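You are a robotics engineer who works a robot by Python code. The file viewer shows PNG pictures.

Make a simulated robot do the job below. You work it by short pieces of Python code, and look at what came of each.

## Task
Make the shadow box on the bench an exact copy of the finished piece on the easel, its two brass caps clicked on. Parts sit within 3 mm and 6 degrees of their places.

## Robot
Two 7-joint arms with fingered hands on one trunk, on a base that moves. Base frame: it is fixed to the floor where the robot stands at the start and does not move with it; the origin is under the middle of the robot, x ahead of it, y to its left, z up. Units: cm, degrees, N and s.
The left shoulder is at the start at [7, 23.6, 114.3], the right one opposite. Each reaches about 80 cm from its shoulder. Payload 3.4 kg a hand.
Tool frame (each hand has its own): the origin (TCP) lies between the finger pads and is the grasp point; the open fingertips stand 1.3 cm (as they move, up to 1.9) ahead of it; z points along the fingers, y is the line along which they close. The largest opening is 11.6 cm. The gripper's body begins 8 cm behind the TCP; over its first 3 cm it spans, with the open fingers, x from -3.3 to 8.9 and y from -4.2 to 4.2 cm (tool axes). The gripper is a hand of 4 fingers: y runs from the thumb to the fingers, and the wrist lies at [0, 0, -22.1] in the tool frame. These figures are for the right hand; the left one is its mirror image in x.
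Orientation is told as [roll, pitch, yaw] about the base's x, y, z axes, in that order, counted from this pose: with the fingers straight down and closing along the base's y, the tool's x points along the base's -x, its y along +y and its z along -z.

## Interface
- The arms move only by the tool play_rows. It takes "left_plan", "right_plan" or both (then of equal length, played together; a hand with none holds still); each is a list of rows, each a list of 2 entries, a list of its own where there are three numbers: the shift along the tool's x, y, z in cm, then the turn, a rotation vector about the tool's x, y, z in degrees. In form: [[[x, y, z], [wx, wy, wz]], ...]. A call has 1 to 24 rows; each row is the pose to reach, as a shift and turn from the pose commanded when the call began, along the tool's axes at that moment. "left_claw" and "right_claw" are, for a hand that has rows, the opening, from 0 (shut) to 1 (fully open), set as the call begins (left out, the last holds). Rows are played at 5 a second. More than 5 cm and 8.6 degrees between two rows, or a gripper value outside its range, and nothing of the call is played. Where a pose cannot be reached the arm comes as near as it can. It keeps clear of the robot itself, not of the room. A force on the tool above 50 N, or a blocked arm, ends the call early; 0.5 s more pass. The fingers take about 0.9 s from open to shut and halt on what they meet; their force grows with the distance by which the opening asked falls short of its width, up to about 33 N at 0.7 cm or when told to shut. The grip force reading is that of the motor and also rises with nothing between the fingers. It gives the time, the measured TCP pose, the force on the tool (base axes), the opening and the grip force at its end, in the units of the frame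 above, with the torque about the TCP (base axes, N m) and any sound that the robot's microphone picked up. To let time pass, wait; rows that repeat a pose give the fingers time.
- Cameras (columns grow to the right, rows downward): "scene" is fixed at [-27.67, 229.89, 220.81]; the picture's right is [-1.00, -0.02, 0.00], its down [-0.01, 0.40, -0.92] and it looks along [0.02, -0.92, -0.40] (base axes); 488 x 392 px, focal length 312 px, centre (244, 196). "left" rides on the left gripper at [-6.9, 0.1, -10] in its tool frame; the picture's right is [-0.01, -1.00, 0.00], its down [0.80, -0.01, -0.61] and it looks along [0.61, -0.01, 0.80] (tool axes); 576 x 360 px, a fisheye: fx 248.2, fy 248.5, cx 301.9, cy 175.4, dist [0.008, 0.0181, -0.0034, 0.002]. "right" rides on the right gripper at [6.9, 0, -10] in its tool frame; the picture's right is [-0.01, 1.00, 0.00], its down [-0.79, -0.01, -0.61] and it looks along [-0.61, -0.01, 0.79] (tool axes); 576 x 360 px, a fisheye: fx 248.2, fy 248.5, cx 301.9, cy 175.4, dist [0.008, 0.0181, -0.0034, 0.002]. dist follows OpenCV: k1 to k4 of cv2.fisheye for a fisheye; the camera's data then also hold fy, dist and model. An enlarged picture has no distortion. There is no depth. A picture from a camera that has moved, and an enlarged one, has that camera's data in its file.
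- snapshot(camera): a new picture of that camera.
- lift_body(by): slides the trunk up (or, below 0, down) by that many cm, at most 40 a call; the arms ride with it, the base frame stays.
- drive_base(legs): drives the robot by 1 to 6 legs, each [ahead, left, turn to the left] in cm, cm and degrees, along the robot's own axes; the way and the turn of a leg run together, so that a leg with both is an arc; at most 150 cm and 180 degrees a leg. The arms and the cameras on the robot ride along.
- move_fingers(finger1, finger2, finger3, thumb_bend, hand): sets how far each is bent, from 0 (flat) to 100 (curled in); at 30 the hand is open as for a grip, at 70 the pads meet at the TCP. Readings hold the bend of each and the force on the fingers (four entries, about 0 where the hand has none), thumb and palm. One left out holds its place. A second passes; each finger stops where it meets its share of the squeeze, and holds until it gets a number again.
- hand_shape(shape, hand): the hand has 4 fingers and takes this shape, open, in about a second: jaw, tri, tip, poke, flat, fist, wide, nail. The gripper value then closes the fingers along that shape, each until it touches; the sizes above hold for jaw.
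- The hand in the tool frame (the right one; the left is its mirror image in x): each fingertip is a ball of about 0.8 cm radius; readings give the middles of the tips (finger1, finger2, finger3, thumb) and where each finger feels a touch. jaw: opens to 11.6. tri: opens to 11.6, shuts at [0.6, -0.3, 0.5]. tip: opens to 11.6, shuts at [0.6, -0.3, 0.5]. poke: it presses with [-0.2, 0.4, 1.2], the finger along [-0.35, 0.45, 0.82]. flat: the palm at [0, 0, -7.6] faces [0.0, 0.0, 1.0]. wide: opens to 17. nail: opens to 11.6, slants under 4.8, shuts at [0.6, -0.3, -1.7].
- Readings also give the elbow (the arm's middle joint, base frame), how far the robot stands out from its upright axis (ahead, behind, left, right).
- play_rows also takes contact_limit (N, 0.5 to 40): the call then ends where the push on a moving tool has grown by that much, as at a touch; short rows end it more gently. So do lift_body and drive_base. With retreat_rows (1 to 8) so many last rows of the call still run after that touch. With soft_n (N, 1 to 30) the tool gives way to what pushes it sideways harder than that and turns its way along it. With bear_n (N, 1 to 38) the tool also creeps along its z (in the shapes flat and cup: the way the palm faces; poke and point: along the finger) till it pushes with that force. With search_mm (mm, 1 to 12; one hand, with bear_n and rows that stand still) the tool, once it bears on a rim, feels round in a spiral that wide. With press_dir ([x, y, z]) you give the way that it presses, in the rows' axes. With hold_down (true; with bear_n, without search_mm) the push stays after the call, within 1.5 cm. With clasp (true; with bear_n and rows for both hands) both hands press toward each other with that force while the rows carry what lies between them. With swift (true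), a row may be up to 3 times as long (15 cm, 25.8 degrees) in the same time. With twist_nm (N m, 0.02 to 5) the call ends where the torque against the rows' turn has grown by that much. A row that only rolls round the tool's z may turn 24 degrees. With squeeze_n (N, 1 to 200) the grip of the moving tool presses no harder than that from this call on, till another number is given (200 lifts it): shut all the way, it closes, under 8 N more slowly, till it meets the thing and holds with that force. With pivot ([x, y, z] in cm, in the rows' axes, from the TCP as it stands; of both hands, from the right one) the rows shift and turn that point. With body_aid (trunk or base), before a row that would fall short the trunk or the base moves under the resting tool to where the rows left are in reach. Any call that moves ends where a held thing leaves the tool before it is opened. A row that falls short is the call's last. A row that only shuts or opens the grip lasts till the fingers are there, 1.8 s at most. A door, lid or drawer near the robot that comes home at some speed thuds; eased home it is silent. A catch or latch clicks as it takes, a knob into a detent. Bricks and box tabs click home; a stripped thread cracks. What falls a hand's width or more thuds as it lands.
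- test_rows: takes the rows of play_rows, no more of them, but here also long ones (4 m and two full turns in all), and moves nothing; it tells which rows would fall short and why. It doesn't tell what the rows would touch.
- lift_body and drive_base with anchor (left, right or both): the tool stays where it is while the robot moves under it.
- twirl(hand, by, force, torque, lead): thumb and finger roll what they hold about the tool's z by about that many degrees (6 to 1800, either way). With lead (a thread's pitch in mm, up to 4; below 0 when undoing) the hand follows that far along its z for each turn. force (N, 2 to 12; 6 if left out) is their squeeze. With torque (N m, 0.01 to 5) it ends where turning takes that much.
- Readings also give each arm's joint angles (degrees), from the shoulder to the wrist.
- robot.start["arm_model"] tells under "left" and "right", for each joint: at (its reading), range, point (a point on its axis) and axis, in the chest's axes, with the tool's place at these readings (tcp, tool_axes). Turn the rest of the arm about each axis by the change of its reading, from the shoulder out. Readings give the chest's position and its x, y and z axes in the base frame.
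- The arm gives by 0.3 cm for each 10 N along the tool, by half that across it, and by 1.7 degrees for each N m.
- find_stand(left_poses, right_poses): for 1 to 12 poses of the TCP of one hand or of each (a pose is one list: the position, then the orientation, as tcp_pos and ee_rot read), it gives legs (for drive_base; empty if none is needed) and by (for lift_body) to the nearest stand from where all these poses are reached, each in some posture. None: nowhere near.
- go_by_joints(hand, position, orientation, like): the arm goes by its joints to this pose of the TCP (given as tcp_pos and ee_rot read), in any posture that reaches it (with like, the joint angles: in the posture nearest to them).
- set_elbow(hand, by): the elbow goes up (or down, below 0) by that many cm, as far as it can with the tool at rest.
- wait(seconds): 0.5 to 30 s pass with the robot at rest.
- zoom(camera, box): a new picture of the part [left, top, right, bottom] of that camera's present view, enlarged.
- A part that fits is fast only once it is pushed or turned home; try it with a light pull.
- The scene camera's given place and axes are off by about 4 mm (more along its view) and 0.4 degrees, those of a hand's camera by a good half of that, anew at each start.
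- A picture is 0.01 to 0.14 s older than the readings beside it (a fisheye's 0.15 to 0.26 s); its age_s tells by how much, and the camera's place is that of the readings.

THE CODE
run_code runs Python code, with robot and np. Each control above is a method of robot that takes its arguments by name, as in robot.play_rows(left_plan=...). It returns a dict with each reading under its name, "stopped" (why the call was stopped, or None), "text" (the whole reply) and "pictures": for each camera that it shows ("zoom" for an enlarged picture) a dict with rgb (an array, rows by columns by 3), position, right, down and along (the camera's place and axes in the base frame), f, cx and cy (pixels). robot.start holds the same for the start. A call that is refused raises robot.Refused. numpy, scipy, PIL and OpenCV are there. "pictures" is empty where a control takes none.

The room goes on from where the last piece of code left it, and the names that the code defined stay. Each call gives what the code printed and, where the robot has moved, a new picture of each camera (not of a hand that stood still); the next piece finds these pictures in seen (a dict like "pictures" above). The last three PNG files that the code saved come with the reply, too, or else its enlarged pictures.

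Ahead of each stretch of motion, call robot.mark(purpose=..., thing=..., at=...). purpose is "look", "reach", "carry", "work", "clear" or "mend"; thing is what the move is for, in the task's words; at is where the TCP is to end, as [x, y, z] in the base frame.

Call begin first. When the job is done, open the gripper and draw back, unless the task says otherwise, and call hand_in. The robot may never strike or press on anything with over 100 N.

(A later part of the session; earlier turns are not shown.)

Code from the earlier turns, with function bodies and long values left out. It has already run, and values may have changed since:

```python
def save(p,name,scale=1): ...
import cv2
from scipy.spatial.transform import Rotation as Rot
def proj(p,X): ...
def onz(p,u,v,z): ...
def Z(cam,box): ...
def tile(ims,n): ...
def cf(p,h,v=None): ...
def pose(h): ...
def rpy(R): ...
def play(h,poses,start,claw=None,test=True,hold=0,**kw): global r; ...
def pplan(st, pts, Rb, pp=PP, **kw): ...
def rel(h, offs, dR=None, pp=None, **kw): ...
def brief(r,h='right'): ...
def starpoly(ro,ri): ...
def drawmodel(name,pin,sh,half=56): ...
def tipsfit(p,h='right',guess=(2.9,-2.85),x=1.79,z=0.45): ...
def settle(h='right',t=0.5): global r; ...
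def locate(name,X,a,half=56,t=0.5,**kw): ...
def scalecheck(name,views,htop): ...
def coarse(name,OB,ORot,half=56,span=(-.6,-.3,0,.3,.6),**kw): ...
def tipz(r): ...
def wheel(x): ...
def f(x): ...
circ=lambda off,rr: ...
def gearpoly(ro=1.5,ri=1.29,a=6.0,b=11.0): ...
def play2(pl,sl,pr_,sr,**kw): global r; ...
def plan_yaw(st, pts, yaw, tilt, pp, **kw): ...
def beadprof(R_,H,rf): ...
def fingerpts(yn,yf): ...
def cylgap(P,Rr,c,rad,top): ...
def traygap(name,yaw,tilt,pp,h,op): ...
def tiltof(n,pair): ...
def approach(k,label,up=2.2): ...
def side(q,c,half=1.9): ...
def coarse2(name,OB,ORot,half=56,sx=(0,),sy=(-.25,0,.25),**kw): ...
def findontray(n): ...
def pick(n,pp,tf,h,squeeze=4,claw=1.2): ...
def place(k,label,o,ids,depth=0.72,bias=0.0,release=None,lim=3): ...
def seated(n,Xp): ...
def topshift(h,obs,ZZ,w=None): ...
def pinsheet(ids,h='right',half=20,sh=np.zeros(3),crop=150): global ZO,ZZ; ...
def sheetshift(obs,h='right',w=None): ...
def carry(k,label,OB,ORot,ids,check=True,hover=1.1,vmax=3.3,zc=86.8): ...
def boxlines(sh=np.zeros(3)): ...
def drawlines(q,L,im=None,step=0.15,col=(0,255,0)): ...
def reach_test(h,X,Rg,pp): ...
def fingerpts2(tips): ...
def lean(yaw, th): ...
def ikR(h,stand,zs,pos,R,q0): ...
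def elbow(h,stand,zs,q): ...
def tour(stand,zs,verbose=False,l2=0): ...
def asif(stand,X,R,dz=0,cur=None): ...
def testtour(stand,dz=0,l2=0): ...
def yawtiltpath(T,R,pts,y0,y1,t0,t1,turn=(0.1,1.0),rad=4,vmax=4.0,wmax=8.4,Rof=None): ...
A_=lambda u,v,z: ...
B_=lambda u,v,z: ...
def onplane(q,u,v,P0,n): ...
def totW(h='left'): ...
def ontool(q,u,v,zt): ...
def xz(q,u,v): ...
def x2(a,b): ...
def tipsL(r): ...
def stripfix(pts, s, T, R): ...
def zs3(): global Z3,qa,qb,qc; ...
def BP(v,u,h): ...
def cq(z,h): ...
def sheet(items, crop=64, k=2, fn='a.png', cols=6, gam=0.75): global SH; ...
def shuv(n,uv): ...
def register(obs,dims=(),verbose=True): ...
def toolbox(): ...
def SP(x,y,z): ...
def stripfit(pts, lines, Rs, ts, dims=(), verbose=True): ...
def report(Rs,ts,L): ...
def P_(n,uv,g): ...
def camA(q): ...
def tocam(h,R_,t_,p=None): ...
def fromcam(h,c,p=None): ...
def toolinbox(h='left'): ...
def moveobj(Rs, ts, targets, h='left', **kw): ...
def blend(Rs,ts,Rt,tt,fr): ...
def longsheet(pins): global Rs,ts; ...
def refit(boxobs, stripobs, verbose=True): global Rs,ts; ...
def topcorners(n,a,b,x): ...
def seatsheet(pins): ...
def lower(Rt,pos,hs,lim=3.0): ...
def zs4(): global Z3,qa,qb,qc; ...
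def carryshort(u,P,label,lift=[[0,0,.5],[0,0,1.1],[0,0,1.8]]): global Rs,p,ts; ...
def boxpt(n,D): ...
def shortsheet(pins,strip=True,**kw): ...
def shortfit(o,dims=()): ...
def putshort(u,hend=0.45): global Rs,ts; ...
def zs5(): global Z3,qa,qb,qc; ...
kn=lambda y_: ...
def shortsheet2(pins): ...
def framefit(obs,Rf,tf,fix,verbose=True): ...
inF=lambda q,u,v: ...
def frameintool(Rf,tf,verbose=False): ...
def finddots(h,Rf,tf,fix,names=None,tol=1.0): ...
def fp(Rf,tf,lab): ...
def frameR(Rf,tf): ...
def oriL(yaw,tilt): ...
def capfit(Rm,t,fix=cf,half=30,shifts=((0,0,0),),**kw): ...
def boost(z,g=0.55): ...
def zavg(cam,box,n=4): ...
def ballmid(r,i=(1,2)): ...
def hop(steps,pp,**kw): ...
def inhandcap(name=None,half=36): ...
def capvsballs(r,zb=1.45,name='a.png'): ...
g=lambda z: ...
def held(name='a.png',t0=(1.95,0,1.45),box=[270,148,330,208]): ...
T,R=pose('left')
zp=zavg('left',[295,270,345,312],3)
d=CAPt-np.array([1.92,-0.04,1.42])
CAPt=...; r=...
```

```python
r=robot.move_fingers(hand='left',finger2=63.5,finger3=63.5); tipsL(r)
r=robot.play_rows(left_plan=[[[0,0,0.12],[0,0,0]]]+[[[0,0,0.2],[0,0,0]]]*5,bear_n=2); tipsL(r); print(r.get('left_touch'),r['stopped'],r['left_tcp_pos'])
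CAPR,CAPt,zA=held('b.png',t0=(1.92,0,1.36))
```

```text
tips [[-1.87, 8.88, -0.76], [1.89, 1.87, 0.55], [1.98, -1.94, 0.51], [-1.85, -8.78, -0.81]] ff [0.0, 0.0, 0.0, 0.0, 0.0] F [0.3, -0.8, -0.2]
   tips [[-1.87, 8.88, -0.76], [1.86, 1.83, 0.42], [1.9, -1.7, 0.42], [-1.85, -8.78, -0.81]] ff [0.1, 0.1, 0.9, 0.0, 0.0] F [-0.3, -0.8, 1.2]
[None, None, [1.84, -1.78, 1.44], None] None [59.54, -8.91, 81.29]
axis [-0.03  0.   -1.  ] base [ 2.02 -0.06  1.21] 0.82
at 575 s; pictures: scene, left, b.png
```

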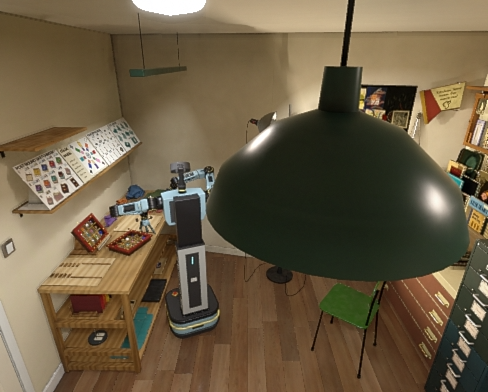

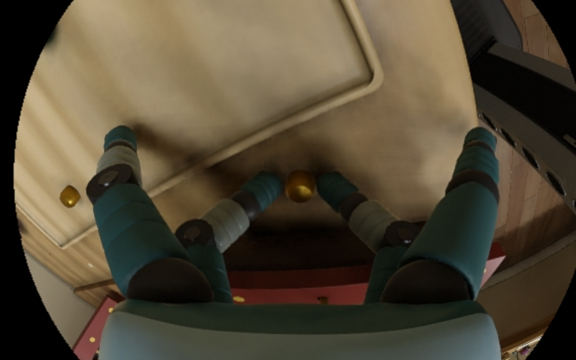

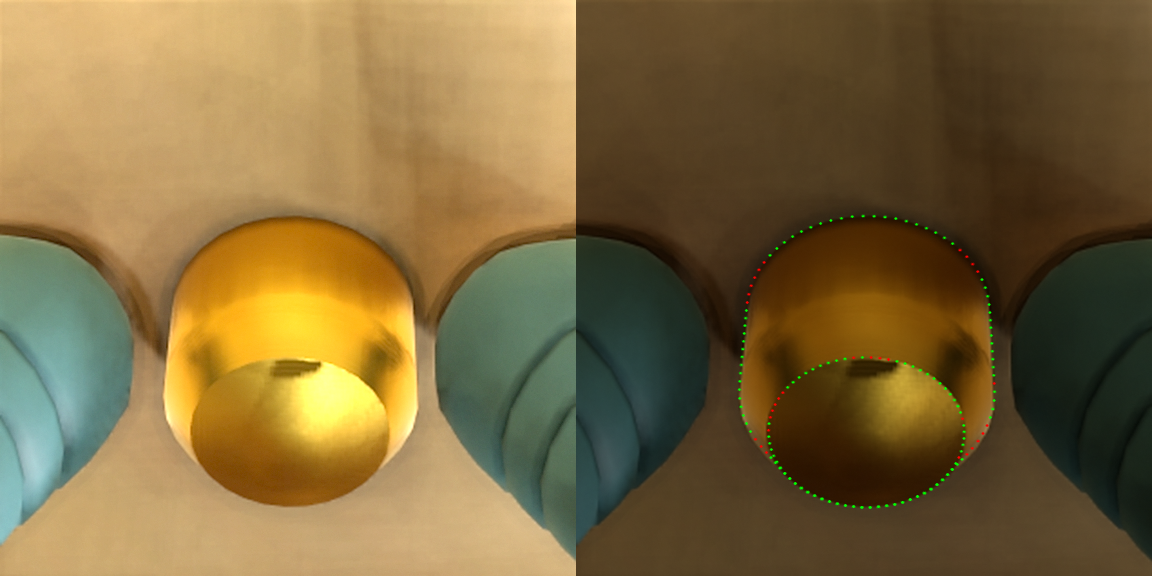

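```python
def patches(boxes): return [cf(zavg('left',b,2),'left') for b in boxes]
def motion(PA,PB_,zs):
    # true motion of the tool between two sets of zooms of still things; gives the shift of the pinch point in tool axes
    A=[];y=[]; T,R=pose('left'); Pn=T+R@np.array([1.9,0,1.4])
    for a_,b_,z in zip(PA,PB_,zs):
        ga,gb=[cv2.GaussianBlur(cv2.cvtColor(q['rgb'],cv2.COLOR_RGB2GRAY).astype(np.float32),(0,0),2) for q in (a_,b_)]
        ga=(ga-ga.mean())/ga.std(); gb=(gb-gb.mean())/gb.std(); H,W=ga.shape; m=90
        res=cv2.matchTemplate(gb,ga[m:H-m,m:W-m],cv2.TM_CCOEFF_NORMED); _,mx,_,l=cv2.minMaxLoc(res); d=np.array(l)-m
        X=onz(b_,W/2,H/2,z); J=[]
        for k in range(6):
            e=np.zeros(6); e[k]=1e-3; dX=-(R@e[:3]+np.cross(R@e[3:],X-Pn)); J.append((proj(b_,X+dX)[0]-proj(b_,X)[0])/1e-3)
        A.append(np.array(J).T); y.append(d); print('   ',d,round(mx,2),end='')
    A=np.vstack(A+[np.diag([0,0,0,1,1,1])[3:]/0.004*1.5]); y=np.r_[np.ravel(y),0,0,0]
    x=np.linalg.lstsq(A,y,rcond=None)[0]; print('\nmoved',x[:3],np.degrees(x[3:])); return x
BXS=[[350,58,398,106],[46,172,94,220],[270,156,330,216],[216,276,264,312]]; ZS=[81.0,81.2,80.7,84.9]
PA=patches(BXS[:3])
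r=robot.play_rows(left_plan=[[[0.1,-0.03,-0.18],[0,0,0]]]*3); tipsL(r); print(r.get('left_touch'),r['stopped'],r['left_tcp_pos'])
PB_=patches(BXS[:3]); x=motion(PA,PB_,ZS)
CAPR,CAPt,zA=held('b.png',t0=(1.92,0,1.42))
```

```text
tips [[-1.87, 8.88, -0.76], [1.88, 1.91, 0.49], [1.86, -2.03, 0.44], [-1.85, -8.78, -0.81]] ff [0.0, 0.1, 0.1, 0.0, 0.0] F [-0.4, -0.4, 0.8]
None None [59.6, -8.8, 81.51]
    [-14 -52] 1.0    [ -2 -20] 1.0    [ -8 -37] 0.86
moved [ 0.18 -0.06 -0.16] [-0.05 -0.09 -0.  ]
axis [-0.03  0.02 -1.  ] base [ 1.82 -0.02  1.35] 0.78
at 576 s; pictures: scene, b.png
```

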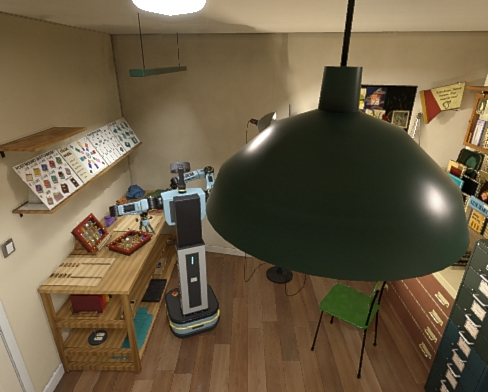

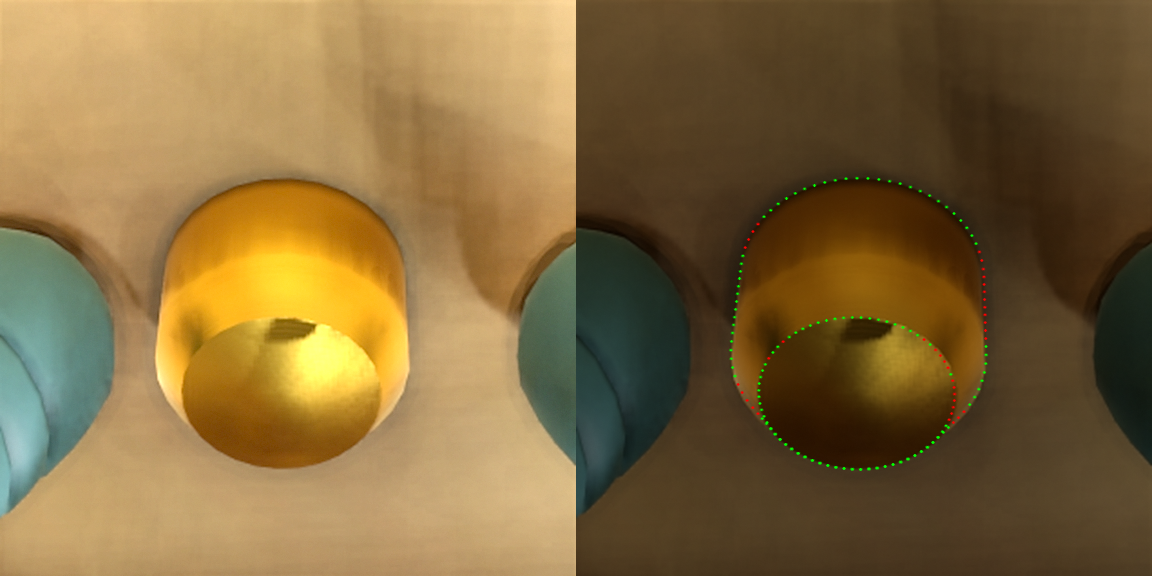

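```python
r=robot.move_fingers(hand='left',finger2=69,finger3=69); tipsL(r); print(r.get('left_touch'),r['left_bend'],r['left_tcp_pos'])
CAPR,CAPt,zA=held('a.png',t0=(1.9,0,1.42))
```

```text
tips [[-1.87, 8.88, -0.76], [1.88, 1.27, 0.64], [1.91, -1.36, 0.67], [-1.85, -8.78, -0.81]] ff [0.1, 9.1, 9.2, 0.1, 0.0] F [-0.7, -0.8, 2.1]
[None, [1.85, 0.78, 0.71], [1.91, -0.8, 0.74], None] [5.0, 66.0, 66.0, 0.0] [59.49, -8.71, 81.69]
axis [-0.03  0.01 -1.  ] base [ 1.86 -0.05  1.44] 0.84
at 577 s; pictures: scene, a.png
```

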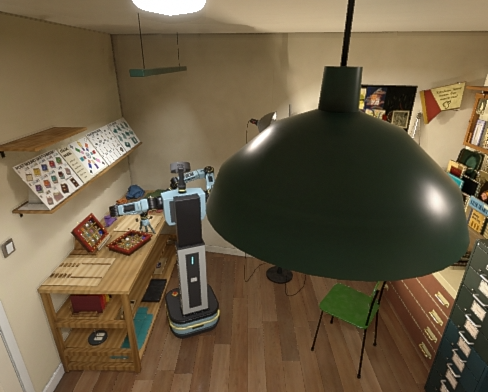

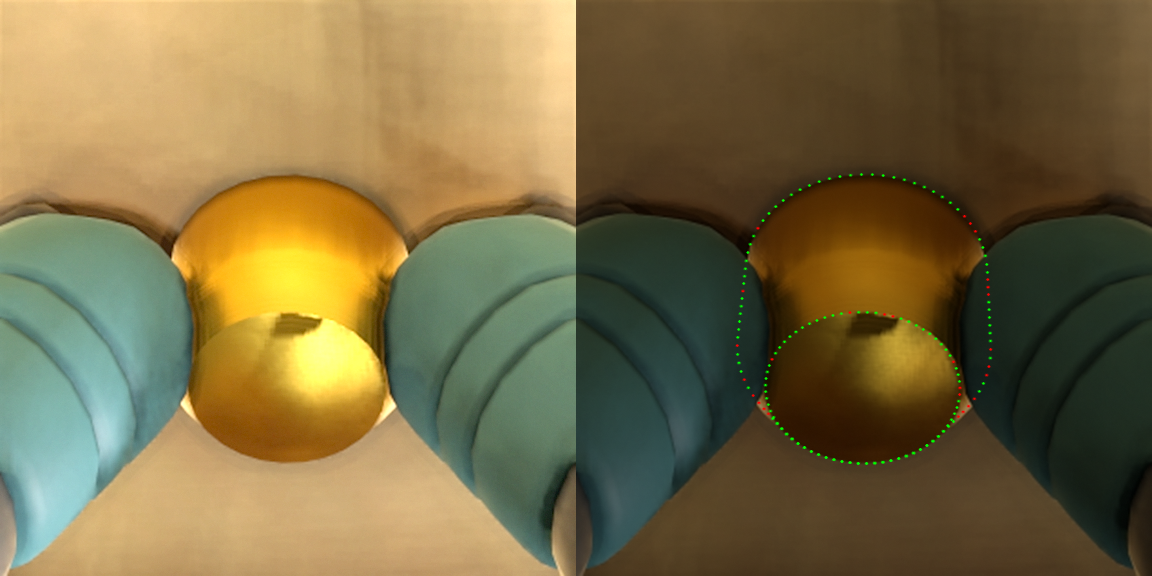

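```python
robot.mark(purpose='carry',thing='first brass cap',at=[float(x) for x in (BP(0,-12.99,4.4)-R@CAPt)])
r=rel('left',[[0,0,0.35],[0,0,0.8]],hold=3); tipsL(r); print(r.get('left_touch'),r['t'],r['stopped'],r['left_tcp_pos'])
CAPR,CAPt,zA=held('a.png',t0=(1.9,0,1.48))
T,R=pose('left'); q=cf(zp,'left'); print(onz(q,254,317,85.8), BP(0,-12.99,4.92))
```

```text
tips [[-1.87, 8.88, -0.76], [1.91, 0.59, 0.31], [1.91, -0.69, 0.39], [-1.85, -8.78, -0.81]] ff [0.0, 5.2, 7.1, 0.0, 0.1] F [-0.2, -0.2, 0.4]
[None, [2.21, 0.51, 0.99], [2.13, -0.62, 1.09], None] 577.9 None [59.6, -8.81, 82.43]
axis [ 0.01  0.08 -1.  ] base [1.81 0.06 1.42] 0.59
[61.63 -2.3  85.8 ] [61.66 -2.16 85.63]
at 578 s; pictures: scene, left, a.png
```

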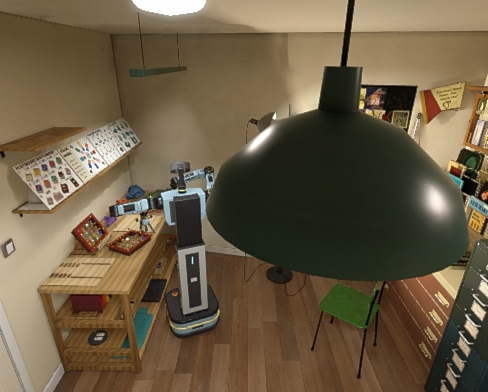

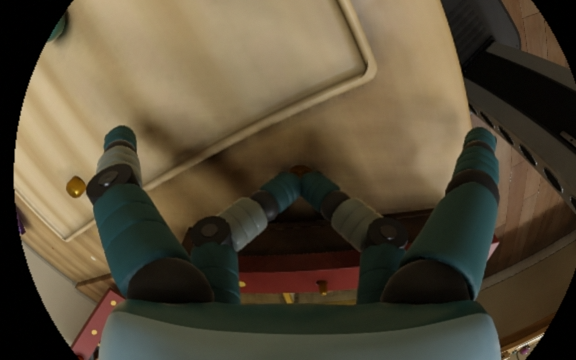

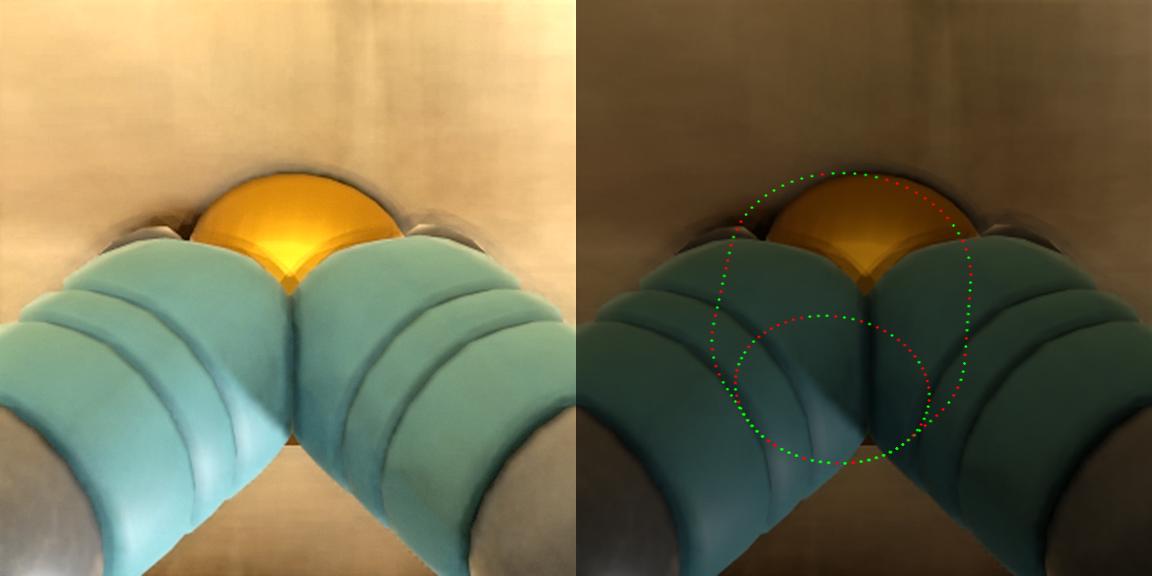

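```python
robot.mark(purpose='mend',thing='first brass cap',at=[float(x) for x in pose('left')[0]-[0,0,0.9]])
r=robot.move_fingers(hand='left',finger2=62,finger3=62); tipsL(r)
r=robot.wait(seconds=0.5); tipsL(r); print(r['left_tcp_pos'])
CAPR,CAPt,zA=held('a.png',t0=(2.4,0.0,2.3))
T,R=pose('left'); print(T+R@CAPt)
```

```text
tips [[-1.87, 8.88, -0.76], [1.91, 2.08, 0.4], [1.95, -2.0, 0.44], [-1.85, -8.78, -0.81]] ff [0.0, 0.1, 0.1, 0.0, 0.0] F [0.0, 0.2, -0.3]
   tips [[-1.87, 8.88, -0.76], [1.91, 2.08, 0.4], [1.92, -1.83, 0.5], [-1.85, -8.78, -0.81]] ff [0.0, 0.0, 0.0, 0.0, 0.1] F [-0.2, 0.0, 0.1]
[59.59, -8.8, 82.43]
axis [-0.03  0.01 -1.  ] base [ 2.35 -0.12  2.2 ] 0.89
[60.67 -6.74 80.18]
at 579 s; pictures: scene, a.png
```

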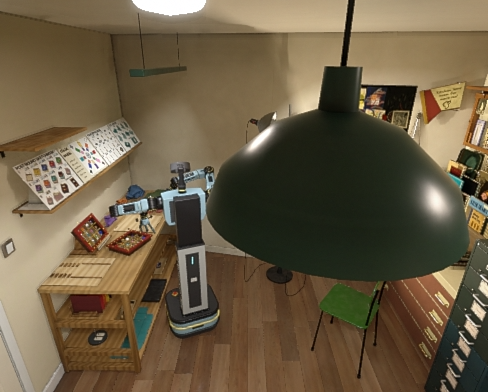

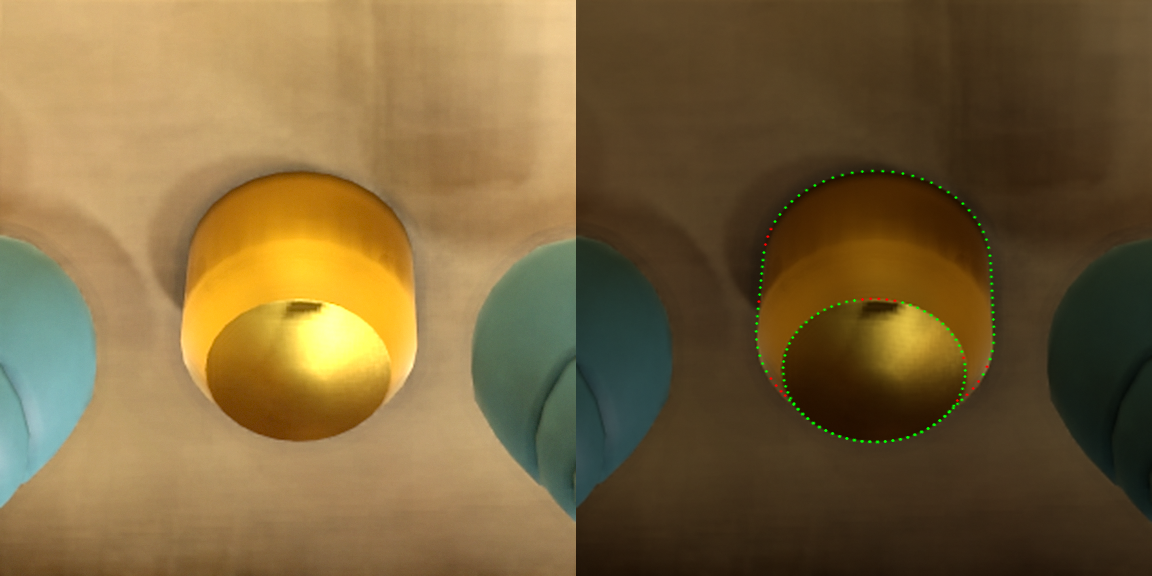

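```python
d=CAPt-np.array([1.88,-0.02,1.42]); print(d)
r=robot.play_rows(left_plan=[[[d[0],d[1],0.3],[0,0,0]],[[d[0],d[1],d[2]-0.1],[0,0,0]],[[d[0],d[1],d[2]+0.05],[0,0,0]],[[d[0],d[1],d[2]+0.15],[0,0,0]],[[d[0],d[1],d[2]+0.25],[0,0,0]],[[d[0],d[1],d[2]+0.35],[0,0,0]]],contact_limit=2,squeeze_n=12); tipsL(r); print(r.get('left_touch'),r['stopped'],r['left_tcp_pos'])
r=robot.wait(seconds=0.5); tipsL(r); print(r.get('left_touch'),r['left_tcp_pos'])
CAPR,CAPt,zA=held('b.png',t0=(1.9,0,1.3))
```

```text
[ 0.47 -0.1   0.78]
   tips [[-1.87, 8.88, -0.76], [1.91, 2.08, 0.4], [1.87, -2.01, 0.46], [-1.85, -8.78, -0.81]] ff [0.0, 0.0, 1.2, 0.0, 0.0] F [0.4, 0.2, 0.6]
[None, None, [1.79, -2.16, 1.41], None] stopped in row 6 (left hand): the force on the tool changed by as much as was asked; the commanded pose now lies on the row's line, as far along as the tool got [59.73, -8.38, 81.45]
   tips [[-1.87, 8.88, -0.76], [1.91, 2.08, 0.4], [1.87, -2.01, 0.46], [-1.85, -8.78, -0.81]] ff [0.1, 0.0, 1.9, 0.1, 0.0] F [0.1, 0.0, 1.8]
[None, None, [1.76, -2.13, 1.41], None] [59.72, -8.35, 81.43]
axis [-0.03  0.01 -1.  ] base [ 1.91 -0.08  1.29] 0.87
at 582 s; pictures: scene, left, b.png
```

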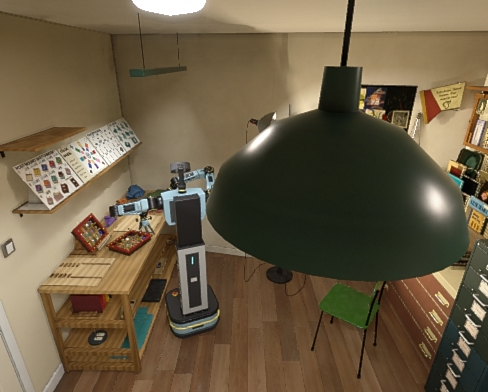

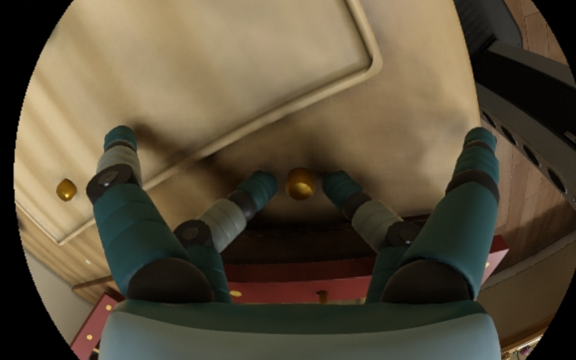

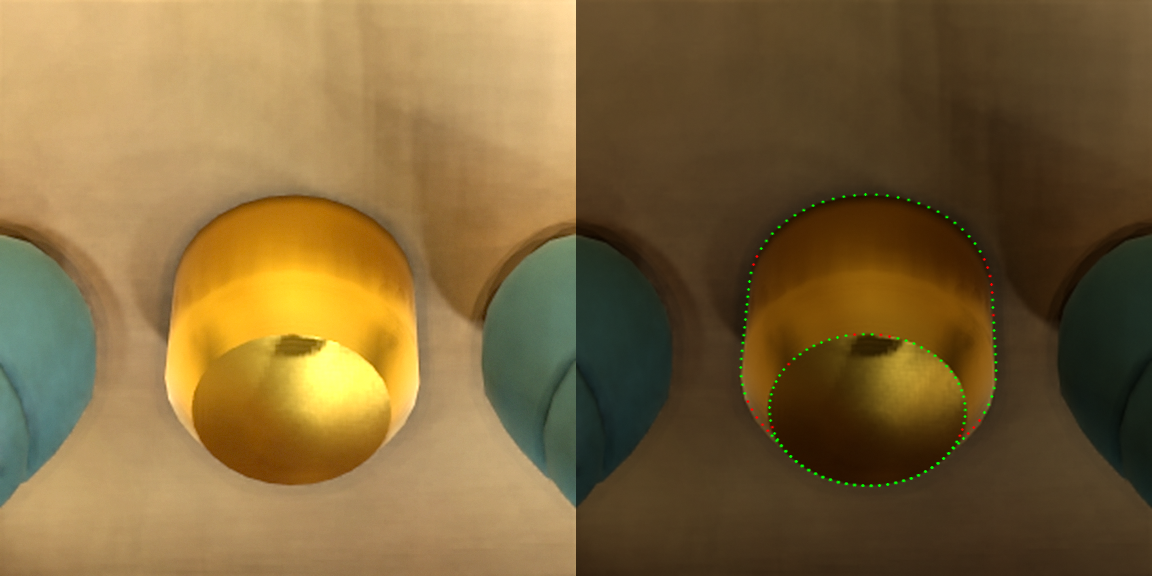

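```python
BXS=[[352,46,400,94],[42,166,90,214],[270,156,330,216]]
PA=patches(BXS)
r=robot.play_rows(left_plan=[[[0.0,-0.06,-0.19],[0,0,0]]]*3); tipsL(r); print(r.get('left_touch'),r['stopped'],r['left_tcp_pos'])
PB_=patches(BXS); x=motion(PA,PB_,ZS)
CAPR,CAPt,zA=held('b.png',t0=(1.9,0,1.42))
if -0.22<x[2]<-0.07 and abs(x[0])<0.12:
    r=robot.move_fingers(hand='left',finger2=69,finger3=69); tipsL(r); print(r.get('left_touch'),r['left_bend'],r['t'])
    r=robot.wait(seconds=1.0); tipsL(r); print(r.get('left_touch'),r['left_bend'],r['t'],r['left_mean force'])
    CAPR,CAPt,zA=held('a.png',t0=(1.9,0,1.42))
```

```text
tips [[-1.87, 8.88, -0.76], [1.91, 2.08, 0.4], [1.99, -1.89, 0.37], [-1.85, -8.78, -0.81]] ff [0.0, 0.0, 0.0, 0.0, 0.1] F [-0.1, 0.0, -0.1]
None None [59.65, -8.32, 81.5]
    [-19   4] 1.0    [ 3 -3] 1.0    [-10  -3] 0.99
moved [-0.03 -0.06 -0.06] [-0.04  0.01 -0.02]
axis [-0.03  0.01 -1.  ] base [ 1.93 -0.02  1.36] 0.82
at 583 s; pictures: scene, b.png
```

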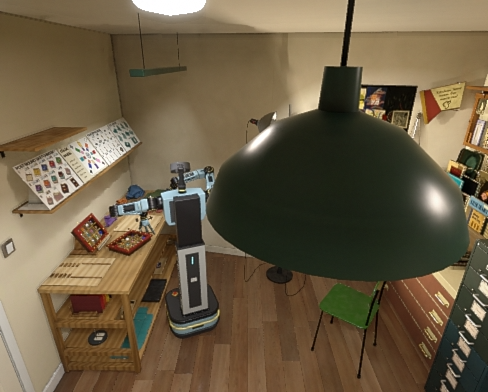

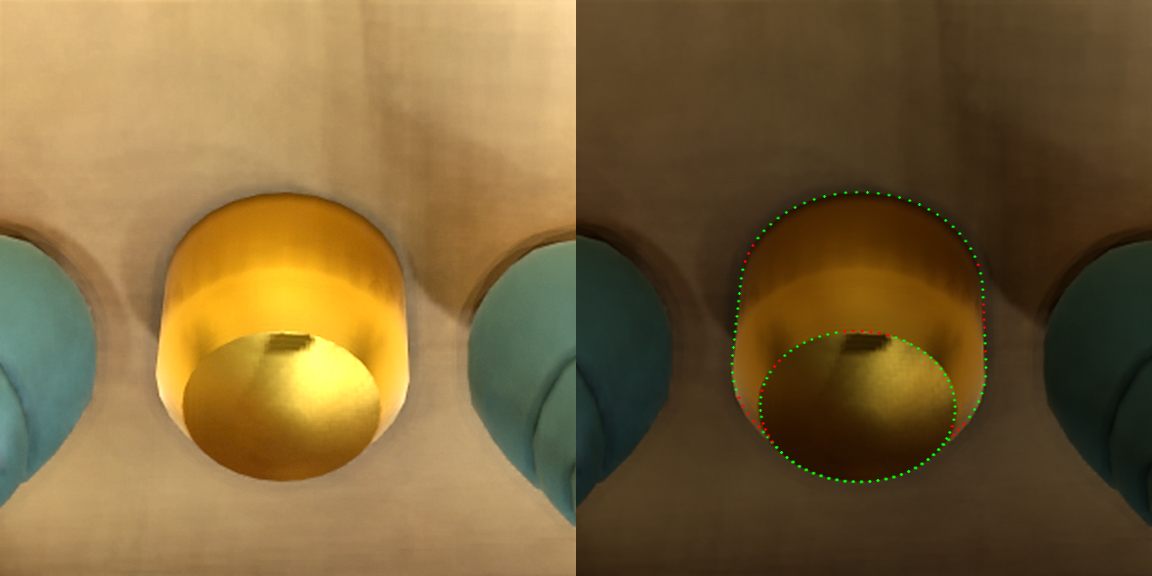

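```python
r=robot.play_rows(left_plan=[[[0.05,0.0,-0.08],[0,0,0]]]*3); print(r['left_tcp_pos'])
PB_=patches(BXS); x=motion(PA,PB_,ZS)
if -0.22<x[2]<-0.08 and abs(x[0])<0.14:
    r=robot.move_fingers(hand='left',finger2=69,finger3=69); tipsL(r); print(r.get('left_touch'),r['left_bend'],r['t'])
    r=robot.wait(seconds=1.0); tipsL(r); print(r.get('left_touch'),r['left_bend'],r['t'],r['left_mean force'])
CAPR,CAPt,zA=held('a.png',t0=(1.9,0,1.42))
```

```text
[59.67, -8.34, 81.65]
    [-26 -12] 1.0    [  7 -11] 1.0    [-12 -18] 0.98
moved [ 0.02 -0.08 -0.17] [-0.04 -0.01 -0.03]
   tips [[-1.87, 8.88, -0.76], [1.91, 1.36, 0.61], [1.91, -1.37, 0.64], [-1.85, -8.78, -0.81]] ff [0.0, 4.1, 3.8, 0.0, 0.0] F [-0.2, -1.3, 1.5]
[None, [1.91, 0.68, 0.83], [2.11, -0.74, 0.83], None] [5.0, 66.0, 65.0, 0.0] 584.8
   tips [[-1.87, 8.88, -0.76], [1.91, 1.36, 0.61], [1.91, -1.37, 0.64], [-1.85, -8.78, -0.81]] ff [0.0, 4.3, 4.1, 0.0, 0.0] F [0.1, -1.0, 1.1]
[None, [1.82, 0.69, 0.84], [1.96, -0.76, 0.87], None] [5.0, 66.0, 66.0, 0.0] 585.8 [0.09, -0.46, 0.96]
axis [-0.03  0.01 -1.  ] base [ 1.91 -0.08  1.51] 0.76
at 586 s; pictures: scene, a.png
```

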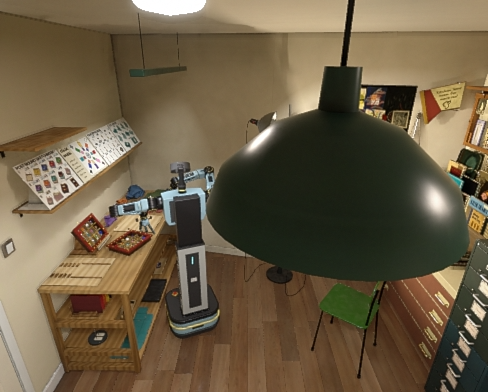

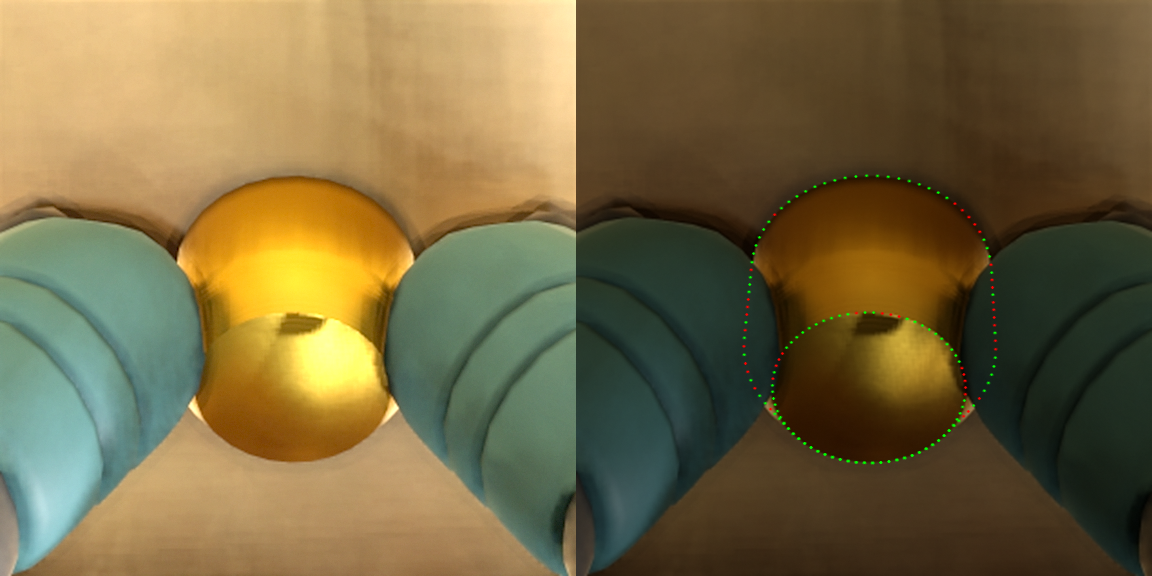

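```python
r=robot.move_fingers(hand='left',finger2=63,finger3=63); tipsL(r)
r=robot.play_rows(left_plan=[[[0.0,-0.03,0.13],[0,0,0]]]*3,squeeze_n=16); print(r['left_tcp_pos']); tipsL(r)
PB_=patches(BXS[:2]); x=motion(PA[:2],PB_,ZS)
CAPR,CAPt,zA=held('a.png',t0=(1.9,0,1.38))
```

```text
tips [[-1.87, 8.88, -0.76], [1.91, 1.81, 0.43], [1.89, -1.8, 0.55], [-1.85, -8.78, -0.81]] ff [0.1, 0.0, 0.0, 0.1, 0.0] F [0.7, -0.7, 0.0]
[59.72, -8.24, 81.74]
   tips [[-1.87, 8.88, -0.76], [1.91, 1.81, 0.43], [1.89, -1.8, 0.55], [-1.85, -8.78, -0.81]] ff [0.0, 0.0, 0.0, 0.0, 0.0] F [-0.3, -0.9, -0.2]
    [-25 -20] 1.0    [  0 -11] 1.0
moved [ 0.06 -0.09 -0.13] [-0.01  0.   -0.03]
axis [-0.03  0.01 -1.  ] base [ 1.86 -0.06  1.41] 0.82
at 587 s; pictures: scene, a.png
```

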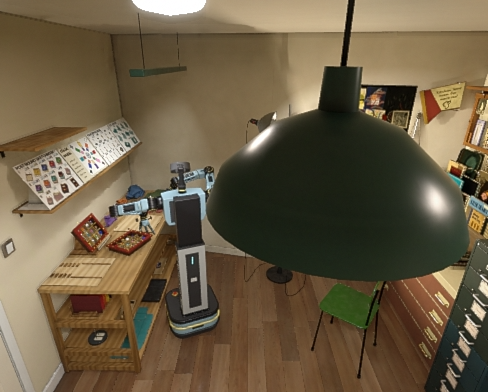

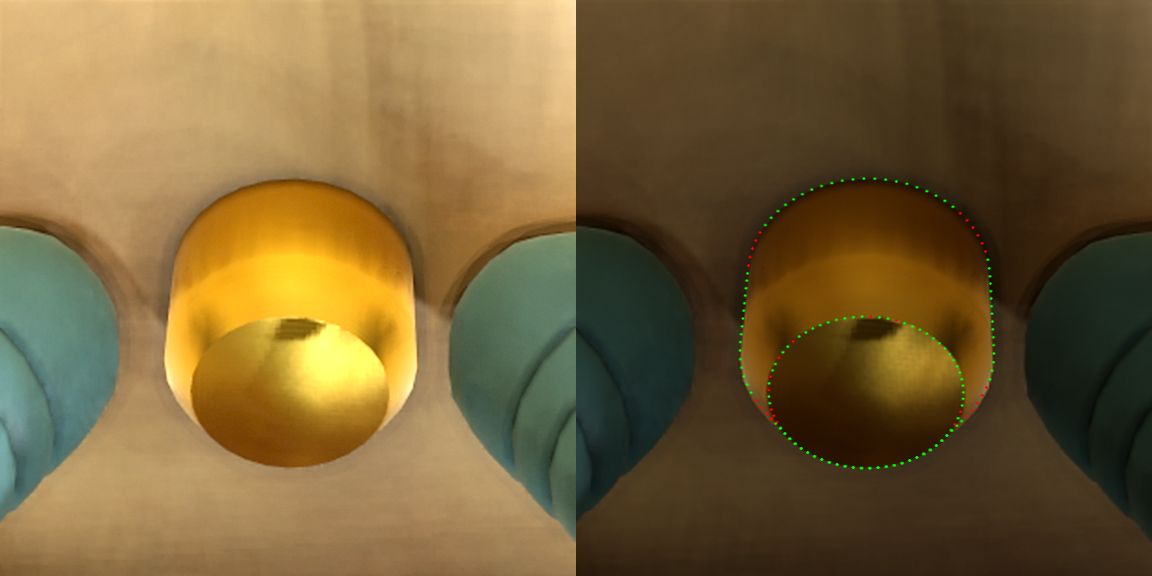

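```python
r=robot.play_rows(left_plan=[[[0.0,0.0,0.09],[0,0,0]]]*3); print(r['left_tcp_pos']); tipsL(r)
PB_=patches(BXS[:2]); x=motion(PA[:2],PB_,ZS)
if -0.085<x[2]<0.0 and -0.05<x[0]<0.14:
    r=robot.move_fingers(hand='left',finger2=69,finger3=69); tipsL(r); print(r.get('left_touch'),r['left_bend'],r['t'])
    r=robot.wait(seconds=1.0); tipsL(r); print(r.get('left_touch'),r['left_bend'],r['t'],r['left_mean force'])
CAPR,CAPt,zA=held('a.png',t0=(1.9,0,1.42))
```

```text
[59.83, -8.29, 81.44]
   tips [[-1.87, 8.88, -0.76], [1.91, 1.81, 0.43], [1.89, -1.8, 0.55], [-1.85, -8.78, -0.81]] ff [0.1, 0.0, 0.1, 0.1, 0.0] F [0.4, -0.9, -0.3]
    [-14  -8] 1.0    [-3 -5] 1.0
moved [ 0.03 -0.06 -0.05] [-0.01  0.   -0.04]
   tips [[-1.87, 8.88, -0.76], [1.88, 1.31, 0.65], [1.95, -1.32, 0.63], [-1.85, -8.78, -0.81]] ff [0.1, 5.0, 5.8, 0.0, 0.0] F [-0.8, -1.0, 2.7]
[None, [1.93, 0.64, 0.7], [1.86, -1.02, 0.71], None] [5.0, 66.0, 65.0, 0.0] 589.2
   tips [[-1.87, 8.88, -0.76], [1.88, 1.31, 0.65], [1.95, -1.32, 0.63], [-1.85, -8.78, -0.81]] ff [0.1, 5.7, 6.1, 0.0, 0.0] F [-0.1, 1.0, 2.0]
[None, [2.07, 0.77, 0.73], [1.98, -0.87, 0.69], None] [5.0, 66.0, 66.0, 0.0] 590.2 [-0.46, -0.3, 2.13]
axis [-0.03  0.01 -1.  ] base [ 1.94 -0.06  1.39] 0.79
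at 590 s; pictures: scene, a.png
```

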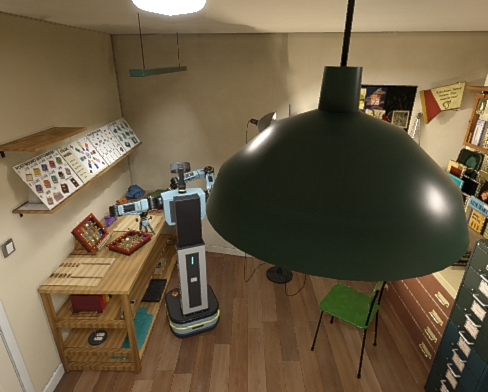

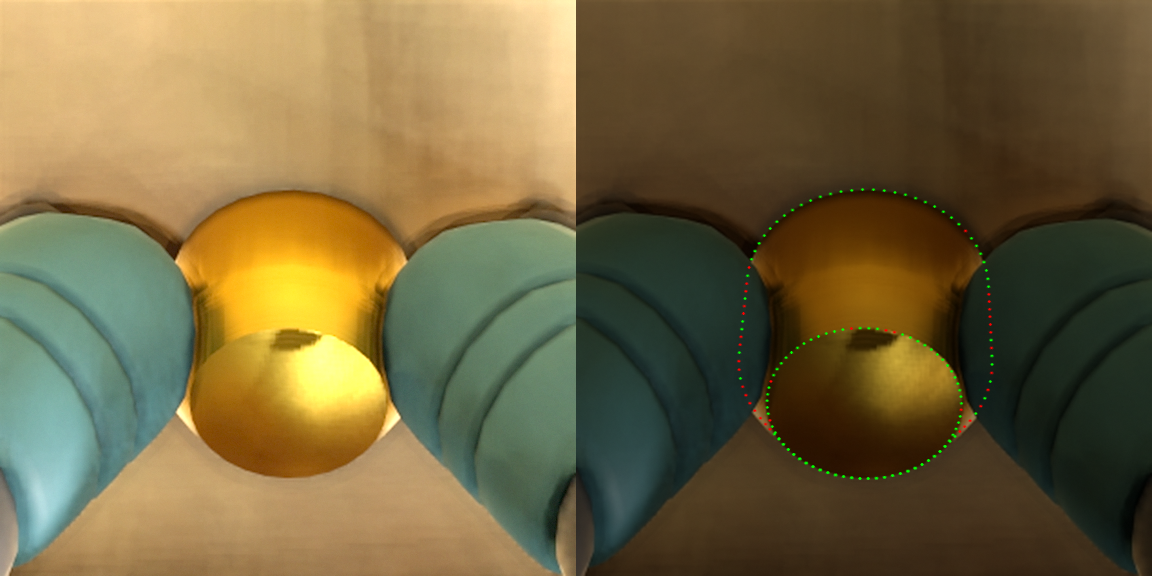

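```python
robot.mark(purpose='carry',thing='first brass cap',at=[float(x) for x in (BP(0,-12.99,4.4)-R@CAPt)])
ims=[boost(zA,0.7)]
r=rel('left',[[0,0,0.1],[0,0,0.22],[0,0,0.38],[0,0,0.55]]); tipsL(r); print(r.get('left_touch'),r['t'],r['stopped'],r['left_tcp_pos']); ims.append(boost(Z('left',[270,148,330,208]),0.7))
for i in range(2):
    r=robot.wait(seconds=0.7); tipsL(r); print(r.get('left_touch'),r['t'],r['left_bend']); ims.append(boost(Z('left',[270,148,330,208]),0.7))
save(tile(ims,2),'a.png')
```

```text
tips [[-1.87, 8.88, -0.76], [1.88, 1.31, 0.65], [1.91, -1.23, 0.57], [-1.85, -8.78, -0.81]] ff [0.0, 4.4, 4.7, 0.0, 0.0] F [-0.2, -0.2, 0.8]
[None, [1.94, 0.72, 0.81], [1.95, -0.78, 0.74], None] 591.7 None [59.63, -8.32, 81.89]
   tips [[-1.87, 8.88, -0.76], [1.88, 1.31, 0.65], [1.91, -1.23, 0.57], [-1.85, -8.78, -0.81]] ff [0.0, 4.5, 4.7, 0.0, 0.1] F [0.3, 0.8, 0.0]
[None, [2.0, 0.8, 0.83], [2.0, -0.8, 0.67], None] 592.4 [5.0, 66.0, 66.0, 0.0]
   tips [[-1.87, 8.88, -0.76], [1.88, 1.31, 0.65], [1.91, -1.23, 0.57], [-1.85, -8.78, -0.81]] ff [0.0, 4.5, 4.7, 0.1, 0.1] F [0.0, -0.1, -0.1]
[None, [1.97, 0.76, 0.83], [2.02, -0.78, 0.75], None] 593.1 [5.0, 66.0, 66.0, 0.0]
at 593 s; pictures: scene, left, a.png
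```

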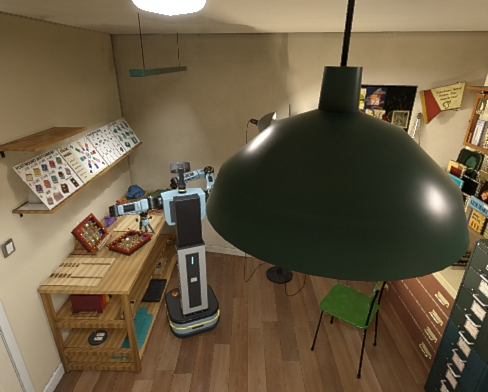

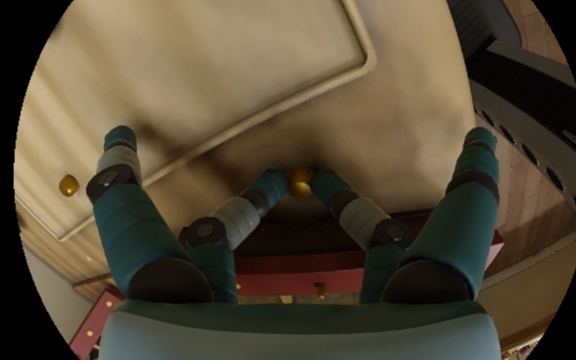

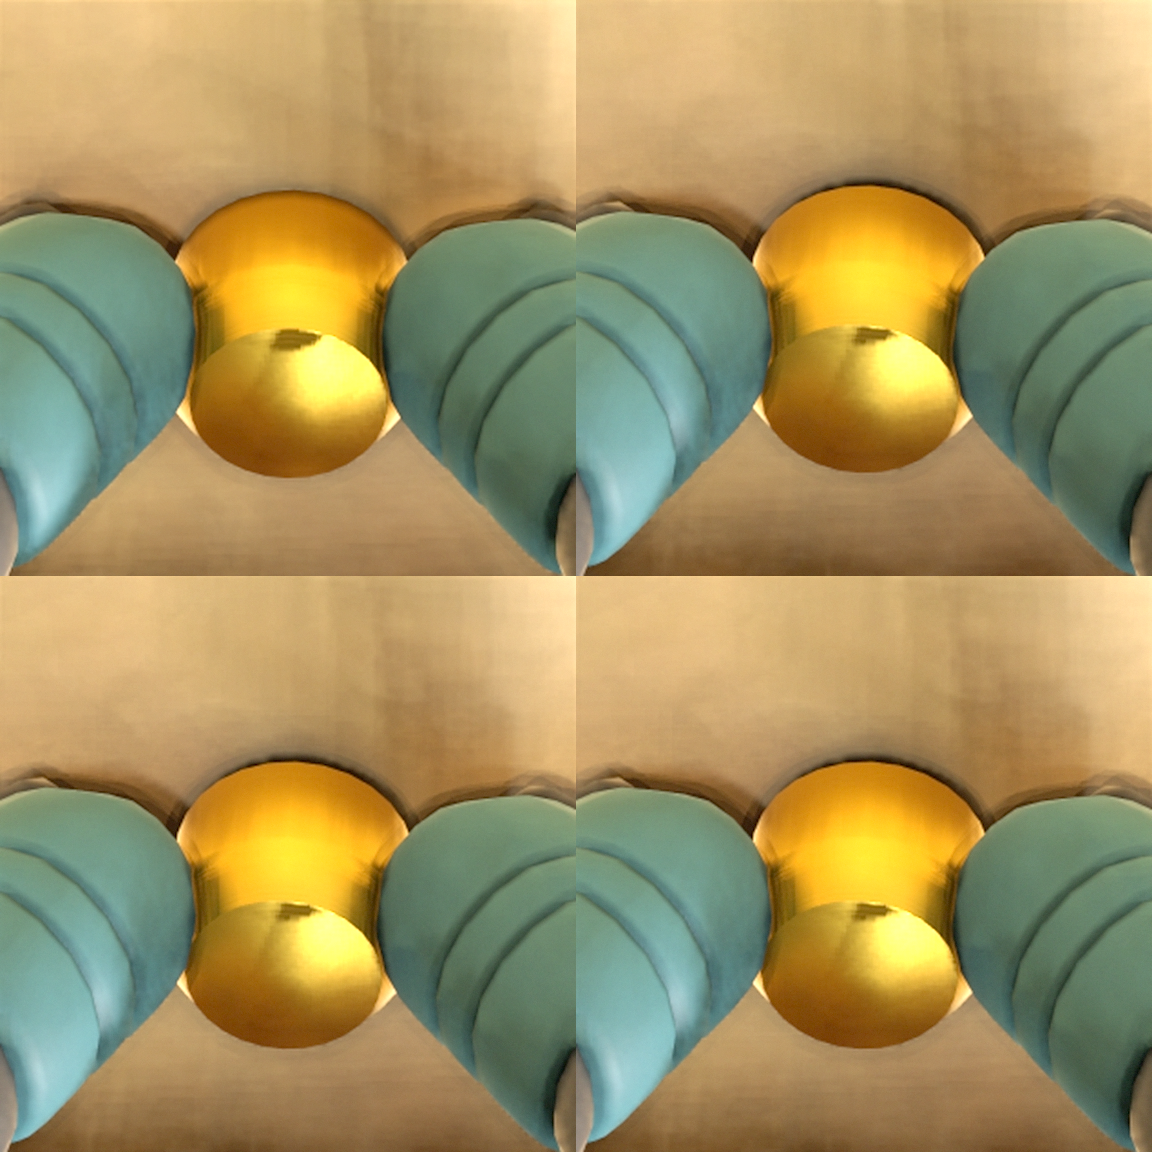

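```python
def capshift(za,zb):
    g=lambda z: cv2.GaussianBlur(cv2.cvtColor(z['rgb'],cv2.COLOR_RGB2HSV)[...,1].astype(np.float32),(0,0),1.5)
    out=[]
    for (a0,a1) in ((150,230),(440,510)):
        A,B=[g(z)[a0:a1,265:320].mean(1) for z in (za,zb)]; dA,dB=np.abs(np.diff(A)),np.abs(np.diff(B))
        f=lambda d:(lambda k:(np.arange(k-3,k+4)*d[k-3:k+4]).sum()/d[k-3:k+4].sum())(int(np.clip(np.argmax(d),3,len(d)-4)))
        out.append((round(a0+f(dA),1),round(a0+f(dB),1)))
    return out
z0=zavg('left',[270,148,330,208],2)
r=rel('left',[[0,0,0.3],[0,0,0.65],[0,0,1.0]]); tipsL(r); print(r.get('left_touch'),r['t'],r['stopped'],r['left_tcp_pos'])
z1=zavg('left',[270,148,330,208],2); print(capshift(z0,z1))
save(tile([boost(z0,0.7),boost(z1,0.7)],2),'a.png')
```

```text
tips [[-1.87, 8.88, -0.76], [1.94, 1.38, 0.64], [1.91, -1.23, 0.57], [-1.85, -8.78, -0.81]] ff [0.0, 4.4, 4.8, 0.1, 0.1] F [-1.0, -0.2, -0.4]
[None, [1.95, 0.78, 0.78], [1.96, -0.87, 0.68], None] 594.1 None [59.69, -8.2, 83.0]
[(np.float64(181.6), np.float64(183.1)), (np.float64(470.8), np.float64(470.9))]
at 594 s; pictures: scene, left, a.png
```

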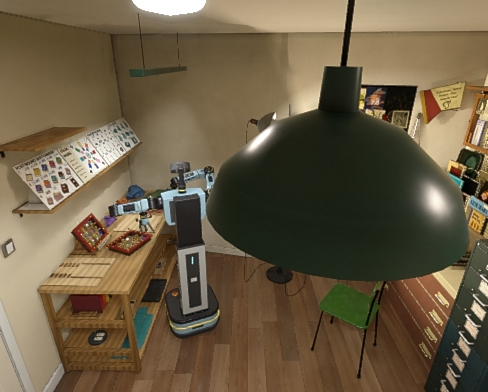

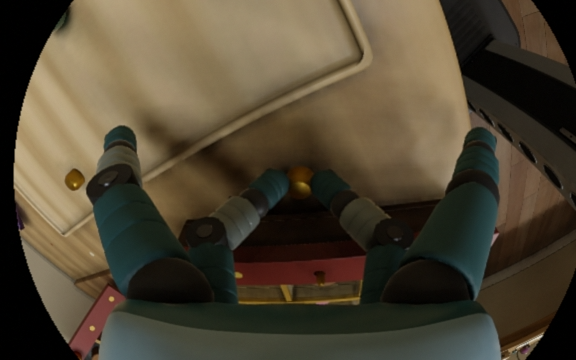

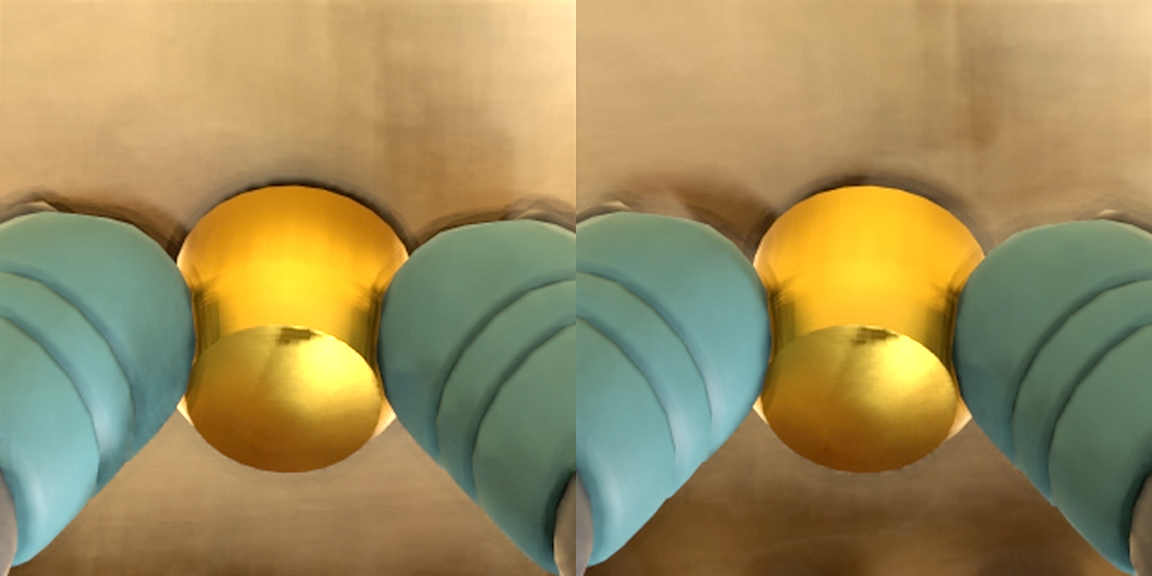

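```python
CAPR,CAPt,zA=held(None,t0=(1.93,0,1.48))
ax=CAPR[:,2]-np.array([-0.02,0.01,0]); ax/=np.linalg.norm(ax)
T,R=pose('left'); v=R@ax; w=np.cross(v,[0,0,1]); print('tilt',np.degrees(np.linalg.norm(w)))
RC=Rot.from_rotvec(w).as_matrix()@R; print(rpy(RC))
POST=np.array([61.63,-2.27,85.8]); P0=T+R@CAPt; print(P0)
ps=pplan((T,R),[np.r_[P0[:2],86.6],POST+[0,0,1.45]],RC,pp=CAPt,rad=1.8,vmax=1.6); print(len(ps))
r=play('left',ps,(T,R)); brief(r,'left'); tipsL(r); print(r.get('left_touch'))
p=settle('left')
z1=zavg('left',[270,148,330,208],2); print(capshift(z0,z1)); z2=zavg('left',[262,130,338,206],2)
save(tile([boost(z1,0.7),boost(z2,0.7)],2),'a.png')
```

```text
axis [-0.02  0.06 -1.  ] base [ 1.96 -0.08  1.47] 0.8
tilt 2.314998996842324
[   2.88    0.06 -120.21]
[60.54 -6.57 81.51]
8
t 596.0 ok  F [-0.2, -0.3, -0.5] w 16.13 tips [-1.87, 8.88, -0.76] [-1.85, -8.78, -0.81] bend [5.0, 66.0, 66.0, 0.0] ff [0.0, 4.0, 4.6, 0.0, 0.1] q7 -94.3
   tips [[-1.87, 8.88, -0.76], [1.92, 1.34, 0.59], [1.91, -1.23, 0.57], [-1.85, -8.78, -0.81]] ff [0.0, 4.0, 4.6, 0.0, 0.1] F [-0.2, -0.3, -0.5]
[None, [1.98, 0.72, 0.73], [2.01, -0.74, 0.59], None]
[(np.float64(181.6), np.float64(185.3)), (np.float64(470.8), np.float64(470.9))]
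at 597 s; pictures: scene, left, a.png
```

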